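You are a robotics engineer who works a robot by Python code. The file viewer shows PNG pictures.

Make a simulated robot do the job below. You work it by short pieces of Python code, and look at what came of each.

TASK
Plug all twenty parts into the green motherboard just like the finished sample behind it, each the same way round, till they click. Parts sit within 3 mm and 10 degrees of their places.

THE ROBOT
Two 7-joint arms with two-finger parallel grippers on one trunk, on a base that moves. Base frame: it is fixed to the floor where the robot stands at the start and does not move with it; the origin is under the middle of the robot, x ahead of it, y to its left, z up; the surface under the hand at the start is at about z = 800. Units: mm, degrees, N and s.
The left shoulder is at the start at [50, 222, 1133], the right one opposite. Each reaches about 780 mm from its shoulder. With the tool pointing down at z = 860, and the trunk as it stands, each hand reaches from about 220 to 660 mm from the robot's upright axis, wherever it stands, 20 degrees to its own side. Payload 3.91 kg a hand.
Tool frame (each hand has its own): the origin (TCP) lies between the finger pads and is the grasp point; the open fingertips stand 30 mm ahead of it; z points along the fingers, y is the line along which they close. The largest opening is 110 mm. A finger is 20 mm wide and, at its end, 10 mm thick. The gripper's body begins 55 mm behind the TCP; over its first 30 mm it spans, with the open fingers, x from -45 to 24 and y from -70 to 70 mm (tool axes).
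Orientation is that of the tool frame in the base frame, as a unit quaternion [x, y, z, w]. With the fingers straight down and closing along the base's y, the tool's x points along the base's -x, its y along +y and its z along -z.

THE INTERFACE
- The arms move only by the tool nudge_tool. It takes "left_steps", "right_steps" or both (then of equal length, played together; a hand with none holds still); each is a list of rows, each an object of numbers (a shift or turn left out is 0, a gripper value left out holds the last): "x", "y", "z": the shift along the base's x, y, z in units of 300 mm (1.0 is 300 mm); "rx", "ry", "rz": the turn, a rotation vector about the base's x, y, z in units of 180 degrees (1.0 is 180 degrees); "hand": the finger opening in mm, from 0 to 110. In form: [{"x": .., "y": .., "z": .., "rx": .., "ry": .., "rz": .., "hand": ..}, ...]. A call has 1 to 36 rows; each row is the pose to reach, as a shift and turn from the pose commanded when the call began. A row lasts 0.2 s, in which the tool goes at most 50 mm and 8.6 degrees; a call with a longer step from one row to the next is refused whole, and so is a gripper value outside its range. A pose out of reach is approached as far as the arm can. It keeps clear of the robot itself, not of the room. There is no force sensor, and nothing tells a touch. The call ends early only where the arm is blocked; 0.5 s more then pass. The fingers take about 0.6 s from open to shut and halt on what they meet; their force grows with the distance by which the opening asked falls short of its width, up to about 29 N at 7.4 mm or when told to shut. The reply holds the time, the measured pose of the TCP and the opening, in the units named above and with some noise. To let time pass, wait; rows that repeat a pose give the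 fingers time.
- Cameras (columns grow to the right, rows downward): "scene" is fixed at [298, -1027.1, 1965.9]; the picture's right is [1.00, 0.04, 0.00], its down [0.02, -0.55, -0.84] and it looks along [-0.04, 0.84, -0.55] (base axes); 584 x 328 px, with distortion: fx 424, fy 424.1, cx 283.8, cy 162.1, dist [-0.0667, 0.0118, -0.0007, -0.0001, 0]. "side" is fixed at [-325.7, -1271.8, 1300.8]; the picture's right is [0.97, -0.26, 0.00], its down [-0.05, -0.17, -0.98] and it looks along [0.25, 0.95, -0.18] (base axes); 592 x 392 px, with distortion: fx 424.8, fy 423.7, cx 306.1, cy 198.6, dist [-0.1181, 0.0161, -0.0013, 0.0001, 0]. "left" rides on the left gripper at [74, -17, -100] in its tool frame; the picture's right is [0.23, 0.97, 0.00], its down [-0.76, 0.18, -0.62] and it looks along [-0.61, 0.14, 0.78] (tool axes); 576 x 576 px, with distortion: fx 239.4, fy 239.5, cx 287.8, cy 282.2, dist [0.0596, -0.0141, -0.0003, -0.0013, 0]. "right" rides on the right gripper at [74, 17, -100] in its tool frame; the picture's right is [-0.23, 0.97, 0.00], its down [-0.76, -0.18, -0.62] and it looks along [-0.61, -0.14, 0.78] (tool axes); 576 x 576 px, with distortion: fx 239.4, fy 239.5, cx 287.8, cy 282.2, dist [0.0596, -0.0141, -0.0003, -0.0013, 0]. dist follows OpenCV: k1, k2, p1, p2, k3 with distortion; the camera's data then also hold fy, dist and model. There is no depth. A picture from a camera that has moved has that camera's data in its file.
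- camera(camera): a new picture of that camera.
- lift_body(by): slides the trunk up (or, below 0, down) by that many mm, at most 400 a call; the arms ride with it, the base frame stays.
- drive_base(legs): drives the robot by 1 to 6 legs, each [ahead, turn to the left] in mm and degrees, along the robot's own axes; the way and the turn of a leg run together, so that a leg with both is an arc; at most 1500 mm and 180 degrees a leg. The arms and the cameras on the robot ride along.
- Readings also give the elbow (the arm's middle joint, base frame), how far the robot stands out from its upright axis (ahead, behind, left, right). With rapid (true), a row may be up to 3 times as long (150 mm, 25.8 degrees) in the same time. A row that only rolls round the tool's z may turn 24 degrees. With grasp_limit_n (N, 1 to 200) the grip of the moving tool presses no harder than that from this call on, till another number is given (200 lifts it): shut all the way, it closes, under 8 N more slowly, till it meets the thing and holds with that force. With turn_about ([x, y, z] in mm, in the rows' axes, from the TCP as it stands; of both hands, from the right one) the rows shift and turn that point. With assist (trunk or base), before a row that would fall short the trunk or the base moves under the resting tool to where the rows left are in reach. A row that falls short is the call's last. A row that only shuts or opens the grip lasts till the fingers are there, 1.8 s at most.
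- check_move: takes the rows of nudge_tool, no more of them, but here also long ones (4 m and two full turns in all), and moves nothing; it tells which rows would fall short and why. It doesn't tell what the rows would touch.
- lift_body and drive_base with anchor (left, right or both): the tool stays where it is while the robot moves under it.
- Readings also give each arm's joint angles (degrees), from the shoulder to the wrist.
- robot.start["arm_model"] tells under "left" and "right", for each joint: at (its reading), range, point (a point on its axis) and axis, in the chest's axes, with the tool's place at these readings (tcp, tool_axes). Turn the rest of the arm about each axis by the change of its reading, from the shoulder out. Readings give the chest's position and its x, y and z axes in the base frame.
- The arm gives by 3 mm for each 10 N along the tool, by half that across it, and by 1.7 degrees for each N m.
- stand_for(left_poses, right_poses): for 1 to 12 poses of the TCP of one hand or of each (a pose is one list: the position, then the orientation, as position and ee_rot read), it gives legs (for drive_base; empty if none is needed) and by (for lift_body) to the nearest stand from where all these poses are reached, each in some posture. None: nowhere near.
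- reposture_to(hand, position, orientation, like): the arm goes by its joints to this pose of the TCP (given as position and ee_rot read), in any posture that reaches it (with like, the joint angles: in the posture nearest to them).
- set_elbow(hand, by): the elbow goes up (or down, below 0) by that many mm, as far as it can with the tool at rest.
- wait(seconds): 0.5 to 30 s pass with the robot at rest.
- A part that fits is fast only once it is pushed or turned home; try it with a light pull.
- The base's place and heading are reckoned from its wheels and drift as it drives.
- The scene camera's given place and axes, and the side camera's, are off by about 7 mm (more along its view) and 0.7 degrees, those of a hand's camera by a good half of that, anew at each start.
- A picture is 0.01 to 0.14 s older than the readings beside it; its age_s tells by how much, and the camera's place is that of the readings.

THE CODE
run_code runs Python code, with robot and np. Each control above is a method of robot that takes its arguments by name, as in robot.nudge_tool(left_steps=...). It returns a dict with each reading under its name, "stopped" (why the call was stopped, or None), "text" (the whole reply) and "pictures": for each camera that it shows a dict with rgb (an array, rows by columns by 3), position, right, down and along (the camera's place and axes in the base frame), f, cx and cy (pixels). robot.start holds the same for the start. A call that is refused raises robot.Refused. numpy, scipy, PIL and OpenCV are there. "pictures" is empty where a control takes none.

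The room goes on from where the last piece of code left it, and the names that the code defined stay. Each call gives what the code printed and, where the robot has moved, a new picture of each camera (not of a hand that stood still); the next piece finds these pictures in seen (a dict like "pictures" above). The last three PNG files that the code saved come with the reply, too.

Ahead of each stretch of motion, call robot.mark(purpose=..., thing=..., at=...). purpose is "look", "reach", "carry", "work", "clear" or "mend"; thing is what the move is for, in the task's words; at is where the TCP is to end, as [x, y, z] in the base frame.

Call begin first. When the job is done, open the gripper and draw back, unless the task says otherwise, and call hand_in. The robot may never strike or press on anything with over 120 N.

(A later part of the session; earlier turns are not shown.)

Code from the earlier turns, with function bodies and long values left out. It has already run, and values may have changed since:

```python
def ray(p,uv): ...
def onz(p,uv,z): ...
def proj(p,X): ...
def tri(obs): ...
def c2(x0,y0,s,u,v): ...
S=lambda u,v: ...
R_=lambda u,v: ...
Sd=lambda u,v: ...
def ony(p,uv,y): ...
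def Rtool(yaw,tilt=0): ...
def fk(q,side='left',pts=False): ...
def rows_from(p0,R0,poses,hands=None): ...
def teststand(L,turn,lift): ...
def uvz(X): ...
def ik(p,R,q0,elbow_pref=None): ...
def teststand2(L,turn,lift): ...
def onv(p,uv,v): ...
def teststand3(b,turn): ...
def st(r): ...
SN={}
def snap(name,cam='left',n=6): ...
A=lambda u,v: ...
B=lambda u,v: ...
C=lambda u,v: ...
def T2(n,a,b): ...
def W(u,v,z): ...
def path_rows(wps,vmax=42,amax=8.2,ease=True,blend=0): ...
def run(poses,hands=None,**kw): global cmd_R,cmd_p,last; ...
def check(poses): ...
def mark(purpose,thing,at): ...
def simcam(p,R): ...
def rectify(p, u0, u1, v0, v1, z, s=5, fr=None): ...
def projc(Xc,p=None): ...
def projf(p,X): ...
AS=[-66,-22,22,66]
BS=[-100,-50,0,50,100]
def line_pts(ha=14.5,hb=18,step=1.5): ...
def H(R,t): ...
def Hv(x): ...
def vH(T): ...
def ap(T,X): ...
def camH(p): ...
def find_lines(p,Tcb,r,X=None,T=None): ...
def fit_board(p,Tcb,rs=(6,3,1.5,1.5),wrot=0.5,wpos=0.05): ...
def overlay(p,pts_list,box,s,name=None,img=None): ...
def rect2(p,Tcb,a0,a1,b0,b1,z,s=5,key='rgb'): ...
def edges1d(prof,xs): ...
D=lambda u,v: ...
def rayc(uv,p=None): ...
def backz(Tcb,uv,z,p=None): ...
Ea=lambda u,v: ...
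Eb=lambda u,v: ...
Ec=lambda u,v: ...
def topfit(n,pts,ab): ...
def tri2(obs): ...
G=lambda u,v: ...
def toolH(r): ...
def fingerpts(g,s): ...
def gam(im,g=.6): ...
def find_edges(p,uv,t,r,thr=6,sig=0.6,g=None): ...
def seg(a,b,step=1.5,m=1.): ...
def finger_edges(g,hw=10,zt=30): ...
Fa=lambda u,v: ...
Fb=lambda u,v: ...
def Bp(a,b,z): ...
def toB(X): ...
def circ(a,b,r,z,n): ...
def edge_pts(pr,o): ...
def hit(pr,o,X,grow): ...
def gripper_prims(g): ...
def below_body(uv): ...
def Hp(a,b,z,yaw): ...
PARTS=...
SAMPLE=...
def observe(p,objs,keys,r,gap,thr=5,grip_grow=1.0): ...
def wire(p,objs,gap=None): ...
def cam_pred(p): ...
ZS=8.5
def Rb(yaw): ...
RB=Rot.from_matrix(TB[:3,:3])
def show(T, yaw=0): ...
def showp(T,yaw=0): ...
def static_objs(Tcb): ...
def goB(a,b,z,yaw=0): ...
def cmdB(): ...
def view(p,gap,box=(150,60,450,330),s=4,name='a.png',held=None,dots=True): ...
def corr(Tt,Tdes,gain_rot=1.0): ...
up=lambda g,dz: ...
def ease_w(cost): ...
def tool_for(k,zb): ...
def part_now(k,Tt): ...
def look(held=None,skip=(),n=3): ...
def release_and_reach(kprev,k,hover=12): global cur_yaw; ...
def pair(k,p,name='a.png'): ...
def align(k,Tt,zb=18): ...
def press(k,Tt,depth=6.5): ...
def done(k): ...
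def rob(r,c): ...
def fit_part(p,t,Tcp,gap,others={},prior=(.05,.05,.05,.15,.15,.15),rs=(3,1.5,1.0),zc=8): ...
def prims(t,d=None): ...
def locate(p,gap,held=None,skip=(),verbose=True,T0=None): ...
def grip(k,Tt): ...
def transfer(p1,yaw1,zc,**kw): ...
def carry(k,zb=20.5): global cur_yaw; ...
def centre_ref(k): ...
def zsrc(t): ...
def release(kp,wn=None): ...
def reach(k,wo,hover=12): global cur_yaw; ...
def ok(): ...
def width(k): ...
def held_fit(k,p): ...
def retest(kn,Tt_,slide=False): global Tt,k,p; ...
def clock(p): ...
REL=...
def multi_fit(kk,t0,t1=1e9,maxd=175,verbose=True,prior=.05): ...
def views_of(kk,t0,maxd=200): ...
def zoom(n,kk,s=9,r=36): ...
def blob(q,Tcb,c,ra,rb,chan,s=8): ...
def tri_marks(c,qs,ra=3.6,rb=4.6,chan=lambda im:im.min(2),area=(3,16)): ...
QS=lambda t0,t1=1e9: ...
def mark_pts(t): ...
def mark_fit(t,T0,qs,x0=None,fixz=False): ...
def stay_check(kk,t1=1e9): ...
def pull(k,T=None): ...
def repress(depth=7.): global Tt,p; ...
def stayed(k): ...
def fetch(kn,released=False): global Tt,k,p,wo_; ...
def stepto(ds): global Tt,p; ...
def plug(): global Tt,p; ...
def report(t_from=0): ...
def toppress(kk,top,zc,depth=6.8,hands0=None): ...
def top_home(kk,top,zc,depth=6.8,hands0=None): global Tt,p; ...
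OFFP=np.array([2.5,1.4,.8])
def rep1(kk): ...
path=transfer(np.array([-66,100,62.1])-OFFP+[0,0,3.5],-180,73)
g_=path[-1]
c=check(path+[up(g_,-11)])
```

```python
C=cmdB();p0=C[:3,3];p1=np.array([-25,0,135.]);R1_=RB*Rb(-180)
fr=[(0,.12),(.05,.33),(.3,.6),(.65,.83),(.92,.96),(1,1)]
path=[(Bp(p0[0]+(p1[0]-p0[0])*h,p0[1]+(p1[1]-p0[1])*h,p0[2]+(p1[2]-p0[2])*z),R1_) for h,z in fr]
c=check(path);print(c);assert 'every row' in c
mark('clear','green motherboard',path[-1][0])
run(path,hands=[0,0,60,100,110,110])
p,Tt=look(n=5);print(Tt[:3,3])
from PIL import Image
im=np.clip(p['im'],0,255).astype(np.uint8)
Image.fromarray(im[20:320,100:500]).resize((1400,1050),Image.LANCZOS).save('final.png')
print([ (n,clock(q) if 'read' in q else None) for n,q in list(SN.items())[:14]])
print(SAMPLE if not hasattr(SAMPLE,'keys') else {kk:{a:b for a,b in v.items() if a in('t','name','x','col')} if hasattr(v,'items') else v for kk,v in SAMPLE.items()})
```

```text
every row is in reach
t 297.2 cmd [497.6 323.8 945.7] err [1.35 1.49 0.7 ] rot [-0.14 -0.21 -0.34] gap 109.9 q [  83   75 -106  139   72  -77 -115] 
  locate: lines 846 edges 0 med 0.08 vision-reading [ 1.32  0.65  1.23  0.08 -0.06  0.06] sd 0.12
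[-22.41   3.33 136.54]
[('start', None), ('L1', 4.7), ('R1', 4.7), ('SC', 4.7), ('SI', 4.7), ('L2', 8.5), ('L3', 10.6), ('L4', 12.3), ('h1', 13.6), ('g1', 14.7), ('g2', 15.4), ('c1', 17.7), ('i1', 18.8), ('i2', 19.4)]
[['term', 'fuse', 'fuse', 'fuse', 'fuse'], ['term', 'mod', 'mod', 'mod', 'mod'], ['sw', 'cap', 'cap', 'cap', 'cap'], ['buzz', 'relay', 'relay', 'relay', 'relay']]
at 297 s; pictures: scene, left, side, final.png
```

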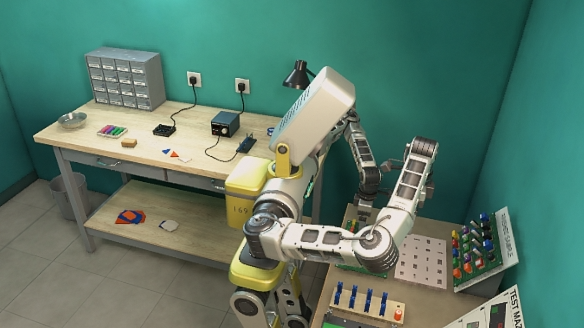

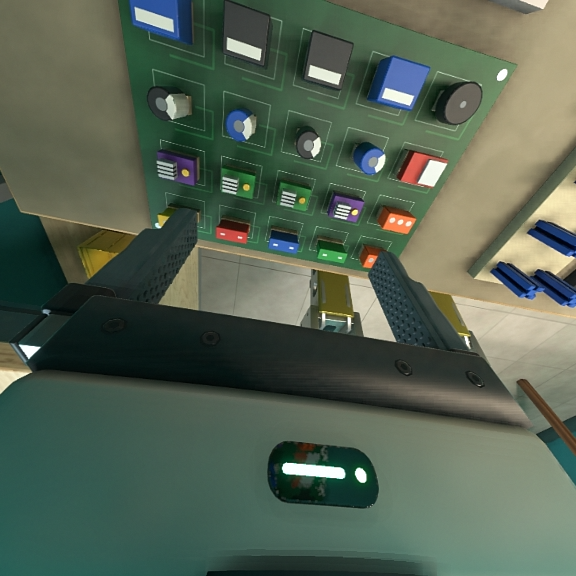

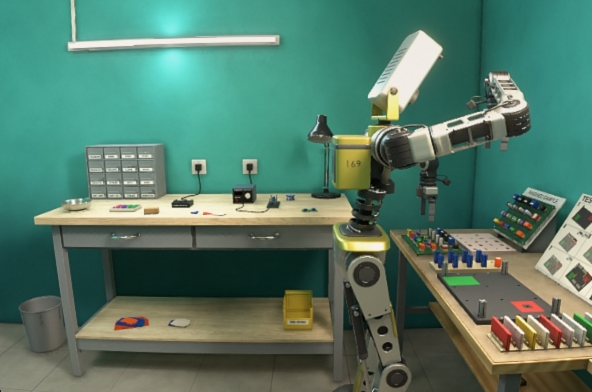

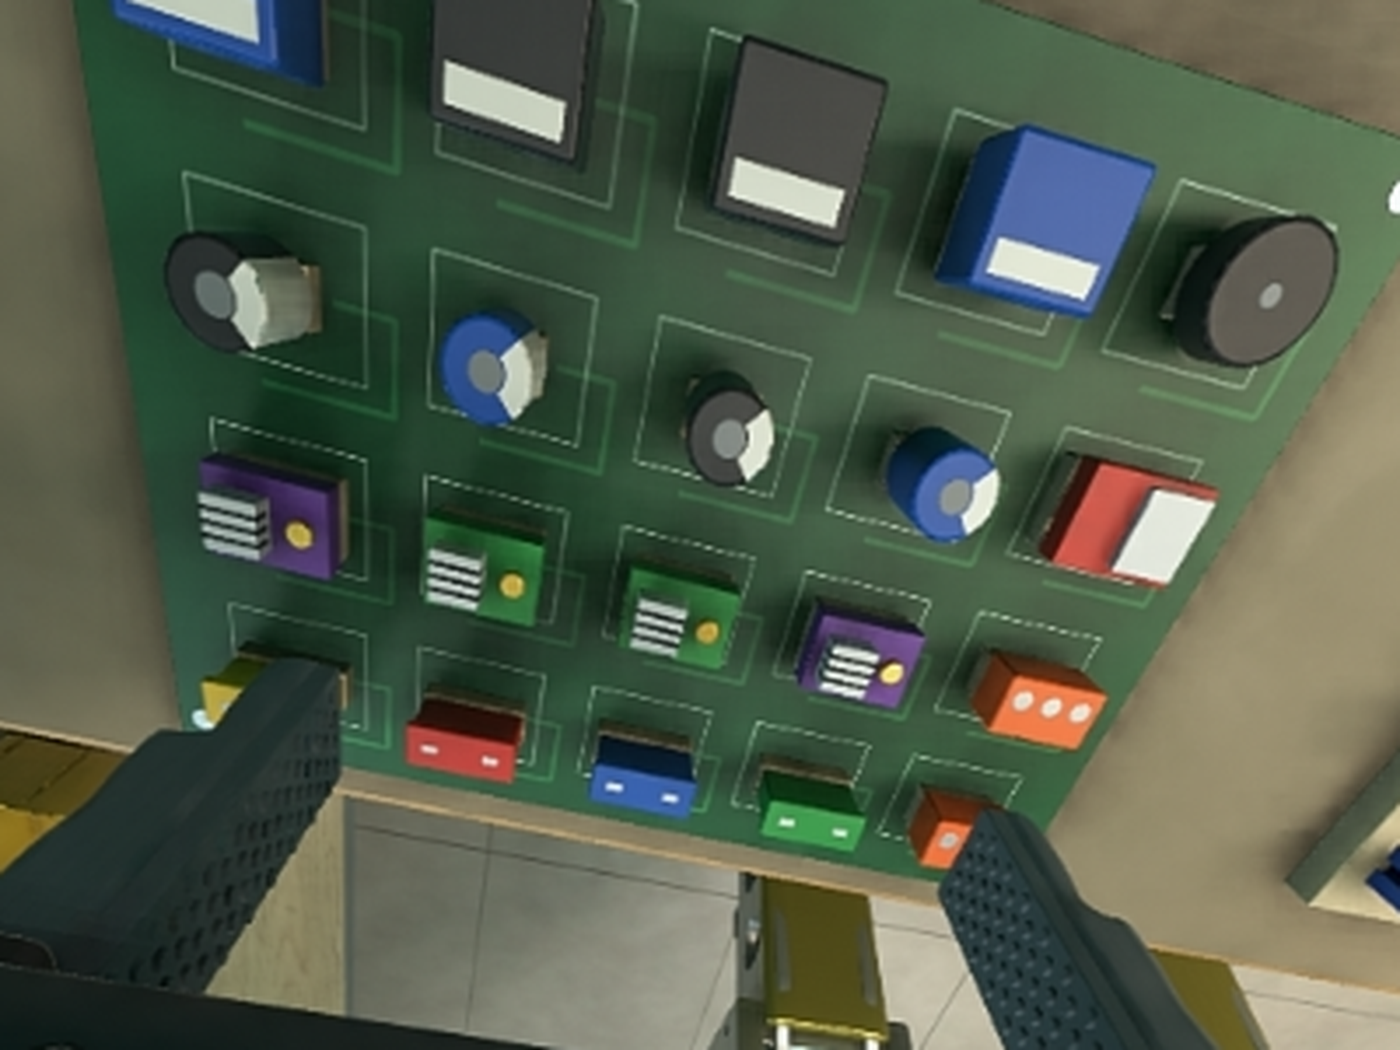

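```python
report(284.8)
# earlier pictures that face the sample
cands=[]
for n,q in SN.items():
    if 'Tcb' not in q: continue
    X=ap(q['Tcb'],np.array([[360,0,100.],[330,-110,40],[330,110,40],[400,-110,170],[400,110,170]]))
    if X[:,2].min()<20: continue
    uv=projc(X)
    if uv.min()>5 and uv.max()<570 and not below_body(uv).any(): cands.append((np.linalg.norm(X[0]),n,uv))
cands.sort(key=lambda c:c[0]);print([(round(c[0]),c[1]) for c in cands[:10]])
ims=[]
for n in ['L2','L3','L4']+[c[1] for c in cands[:1]]:
    q=SN[n];ims.append(np.clip(q.get('im',q['rgb']),0,255).astype(np.uint8))
Image.fromarray(np.hstack(ims)).save('samp.png')
```

```text
orange terminal block  (0, 0) (array([0.15, 0.07, 0.53]), 3, np.float64(0.11))
green fuse             (0, 1) (array([-0.2 , -0.48, -0.08]), 2, np.float64(1.17))
blue fuse              (0, 2) (array([ 0.05, -0.36, -0.03]), 7, np.float64(0.05))
red fuse               (0, 3) (array([ 0.  , -0.07, -0.14]), 2, np.float64(0.98))
yellow fuse            (0, 4) None
orange terminal block  (1, 0) (array([0.02, 0.02, 0.67]), 3, np.float64(0.09))
purple module          (1, 1) (array([ 0.07, -0.02,  0.51]), 7, np.float64(0.07))
green module           (1, 2) (array([-0.12, -0.06,  0.4 ]), 7, np.float64(0.06))
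green module           (1, 3) (array([-0.11, -0.07,  0.06]), 8, np.float64(0.06))
purple module          (1, 4) (array([-0.24,  0.13,  0.22]), 6, np.float64(0.09))
red switch             (2, 0) (array([0.23, 0.22, 0.16]), 5, np.float64(0.06))
blue capacitor         (2, 1) (array([ 0.04, -0.66,  0.1 ]), 6, np.float64(0.08))
black capacitor        (2, 2) (array([-0.  , -0.57, -0.  ]), 1, np.float64(30.0))
blue capacitor         (2, 3) (array([ 0.1 , -0.64,  0.13]), 7, np.float64(0.06))
black capacitor        (2, 4) (array([-0.06, -0.5 , -0.02]), 4, np.float64(0.07))
black buzzer           (3, 0) (array([-0.  , -0.07,  0.26]), 3, np.float64(0.09))
blue relay             (3, 1) (array([0.1 , 0.43, 1.  ]), 2, np.float64(0.91))
black relay            (3, 2) (array([-0.18, -0.03,  0.25]), 3, np.float64(0.12))
black relay            (3, 3) (array([-0.12,  0.07,  0.13]), 3, np.float64(0.12))
blue relay             (3, 4) (array([-0.24, -0.08,  0.14]), 3, np.float64(0.1))
[]
at 297 s; pictures: samp.png
```

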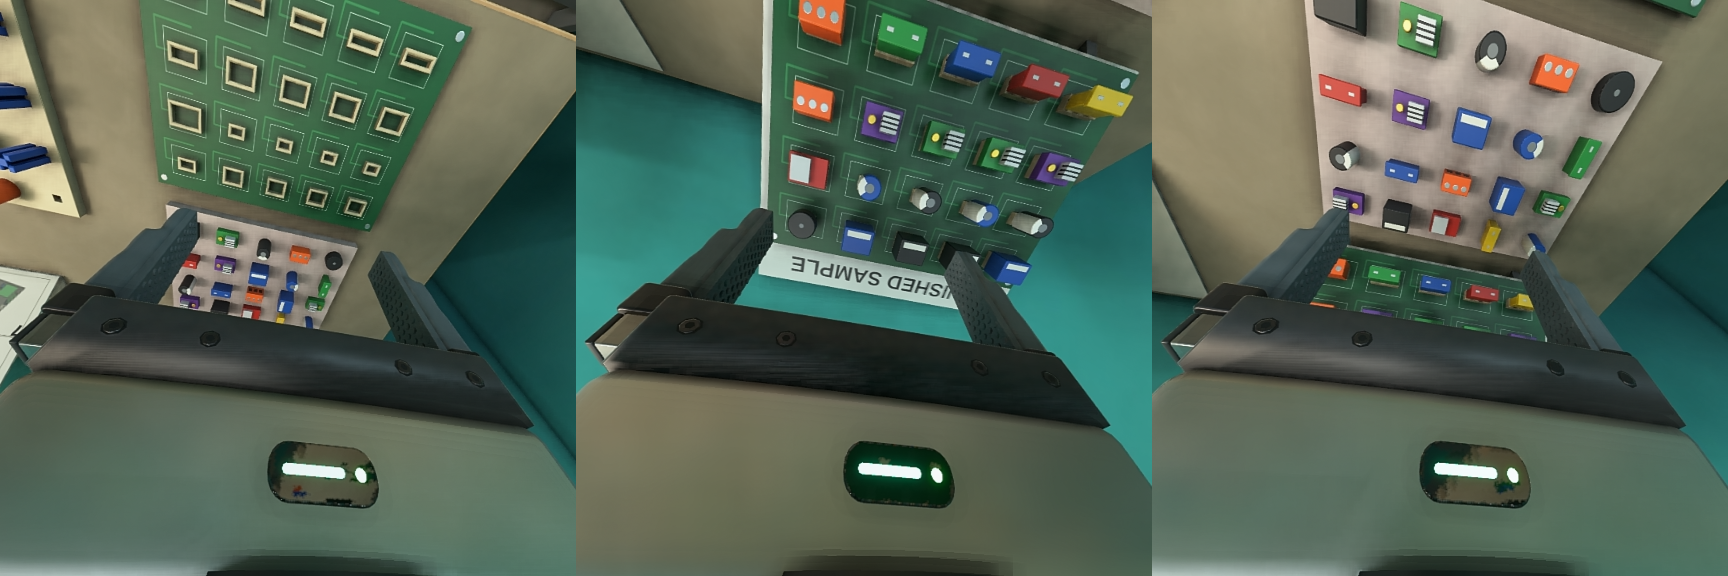

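```python
a_=np.clip(SN['L3'].get('im',SN['L3']['rgb']),0,255).astype(np.uint8)[0:300,170:576][::-1,::-1]
b_=np.clip(p['im'],0,255).astype(np.uint8)[0:300,110:516]
Image.fromarray(np.vstack([a_,b_])).resize((1218,1800),Image.LANCZOS).save('cmp.png')
for kk in [(2,2),(0,3),(3,0),(0,1),(2,4),(1,1),(1,2)]:
    v=PARTS[kk];i,j=v['dest'];T0=Hp(AS[i],BS[j],ZS,0);print(v['name'],v['dest'])
    o=[]
    for q in QS(max(REL[kk],262)):
        r=mark_fit(v['t'],T0,[q],np.array([0,0,.2]),True)
        if r is not None: o.append((clock(q),r[0][:2].round(1).tolist()))
    print('  ',o)
```

```text
orange terminal block (0, 0)
   [(282.1, [-0.1, 0.0]), (284.9, [-0.2, -0.0]), (286.4, [-0.0, -0.1]), (287.3, [0.0, -0.1])]
orange terminal block (1, 0)
   [(284.9, [-0.2, 0.0]), (286.4, [-0.1, -0.2]), (287.3, [-0.1, -0.2])]
purple module (1, 1)
   [(265.5, [-0.2, -0.0]), (266.0, [-0.2, 0.0]), (267.3, [-0.2, -0.1]), (268.1, [-0.2, 0.0]), (268.7, [-0.2, -0.0]), (278.8, [-0.2, 0.1]), (280.3, [-0.1, -0.1]), (281.3, [-0.1, 0.1]), (282.1, [-0.2, -0.0]), (283.5, [-0.2, 0.1]), (284.3, [-0.1, 0.0]), (284.9, [-0.2, 0.1]), (286.4, [-0.0, -0.1]), (287.3, [0.0, -0.1]), (289.2, [0.0, -0.4]), (290.1, [0.0, -0.5]), (294.7, [-0.0, -0.0]), (295.6, [0.1, -0.0])]
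green module (1, 2)
   [(265.5, [-0.2, -0.1]), (266.0, [-0.2, -0.1]), (268.7, [-0.2, -0.1]), (278.8, [-0.2, 0.0]), (280.3, [-0.3, 0.0]), (281.3, [-0.3, 0.2]), (282.1, [-0.2, 0.0]), (283.5, [-0.3, 0.1]), (284.3, [-0.3, 0.1]), (284.9, [-0.4, 0.1]), (286.4, [-0.2, -0.1]), (287.3, [-0.1, -0.1]), (289.2, [-0.1, -0.1]), (290.1, [-0.1, -0.0]), (291.6, [-0.0, -0.3]), (292.5, [-0.1, -0.5])]
green module (1, 3)
   [(278.8, [-0.2, 0.0]), (282.1, [-0.3, 0.1]), (286.4, [-0.2, -0.1]), (287.3, [-0.2, -0.1]), (289.2, [-0.0, -0.1]), (290.1, [-0.0, -0.0]), (291.6, [-0.0, -0.0]), (292.5, [0.0, 0.0]), (294.7, [-0.1, 0.1]), (295.6, [-0.0, -0.0])]
purple module (1, 4)
   [(289.2, [-0.2, 0.1]), (290.1, [-0.3, 0.1]), (291.6, [-0.2, 0.2]), (292.5, [-0.2, 0.1]), (294.7, [-0.3, 0.2]), (295.6, [-0.3, 0.2])]
blue relay (3, 1)
   [(265.5, [-0.1, 0.3]), (266.0, [-0.0, 0.3]), (267.3, [-0.0, 0.3]), (268.1, [-0.0, 0.3]), (268.7, [-0.0, 0.3]), (294.7, [-0.1, 0.0]), (295.6, [-0.1, 0.0])]
at 297 s; pictures: cmp.png
```

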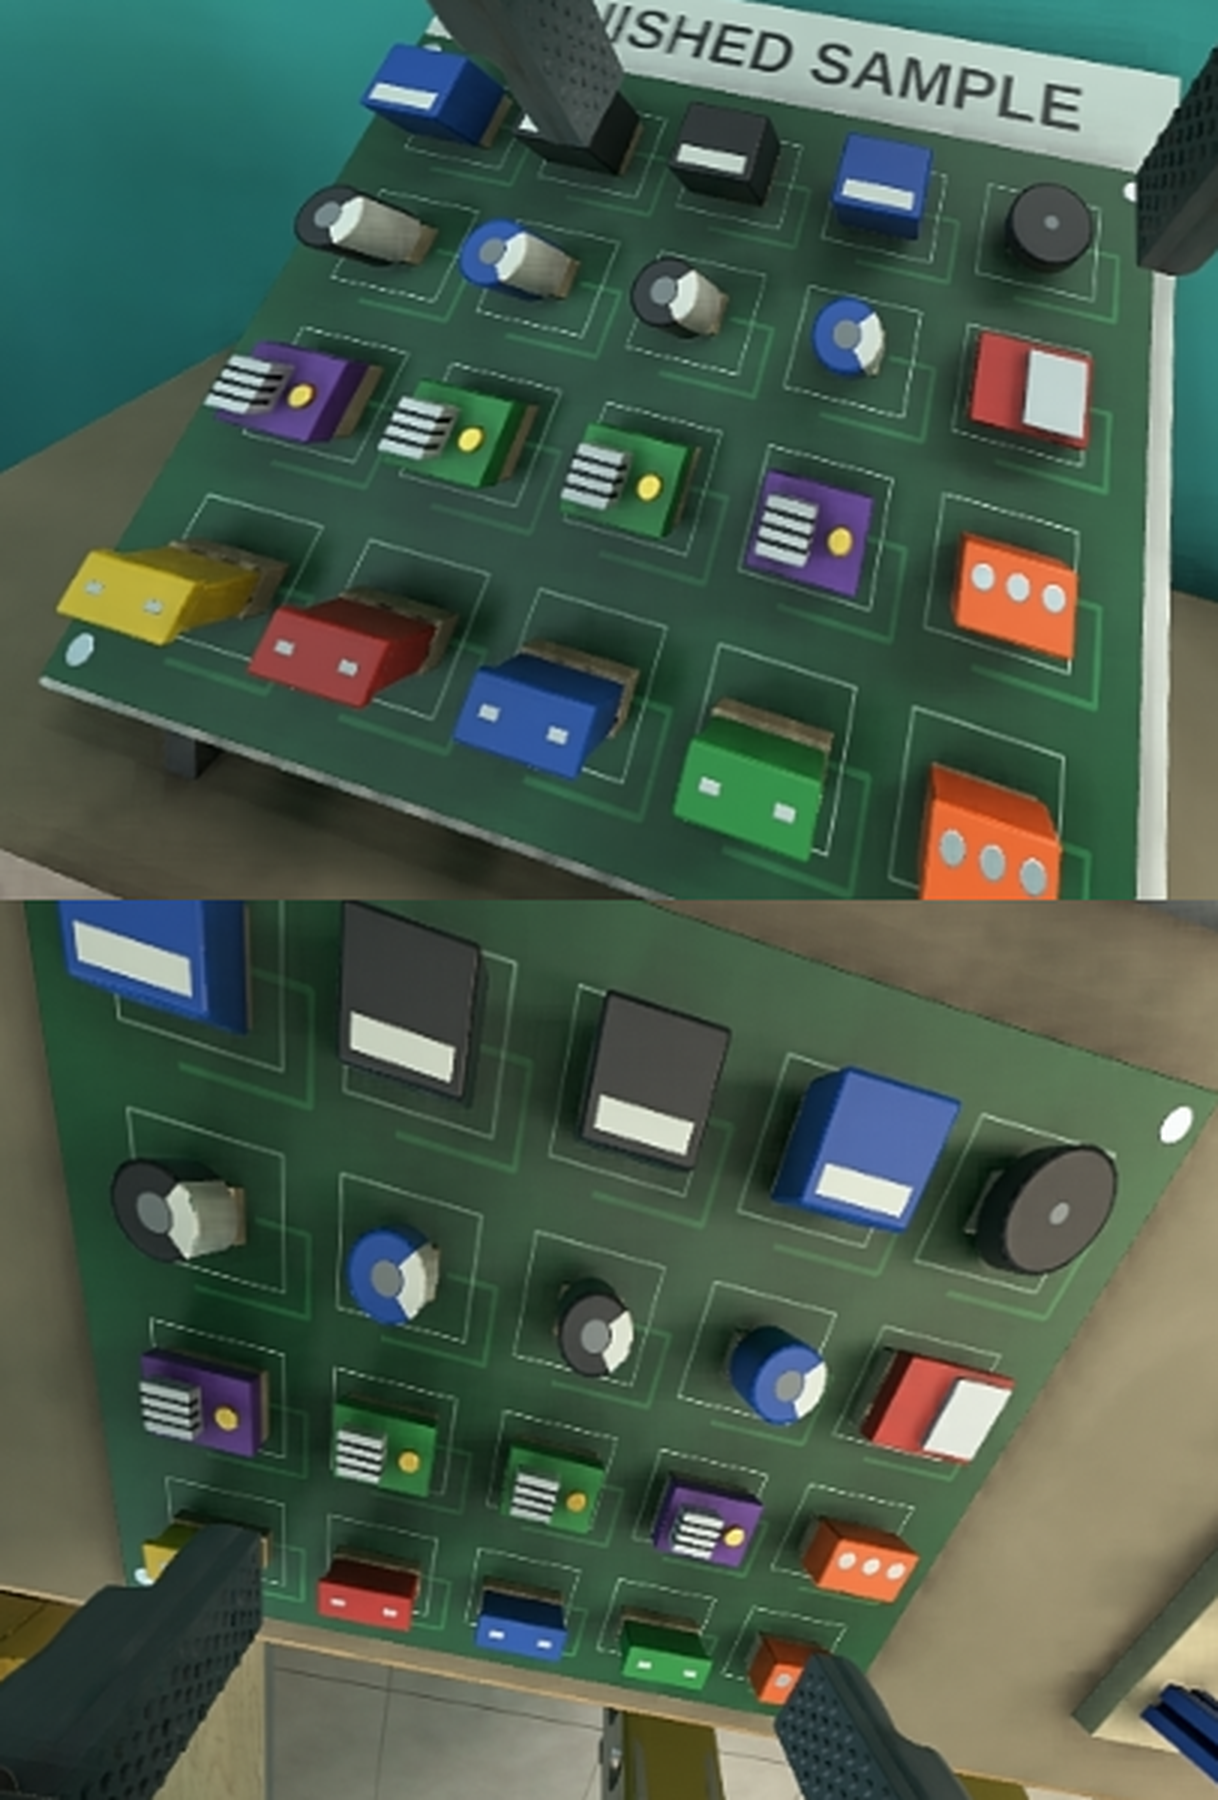

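Request:
hand_in()

```text
Handed in.
```

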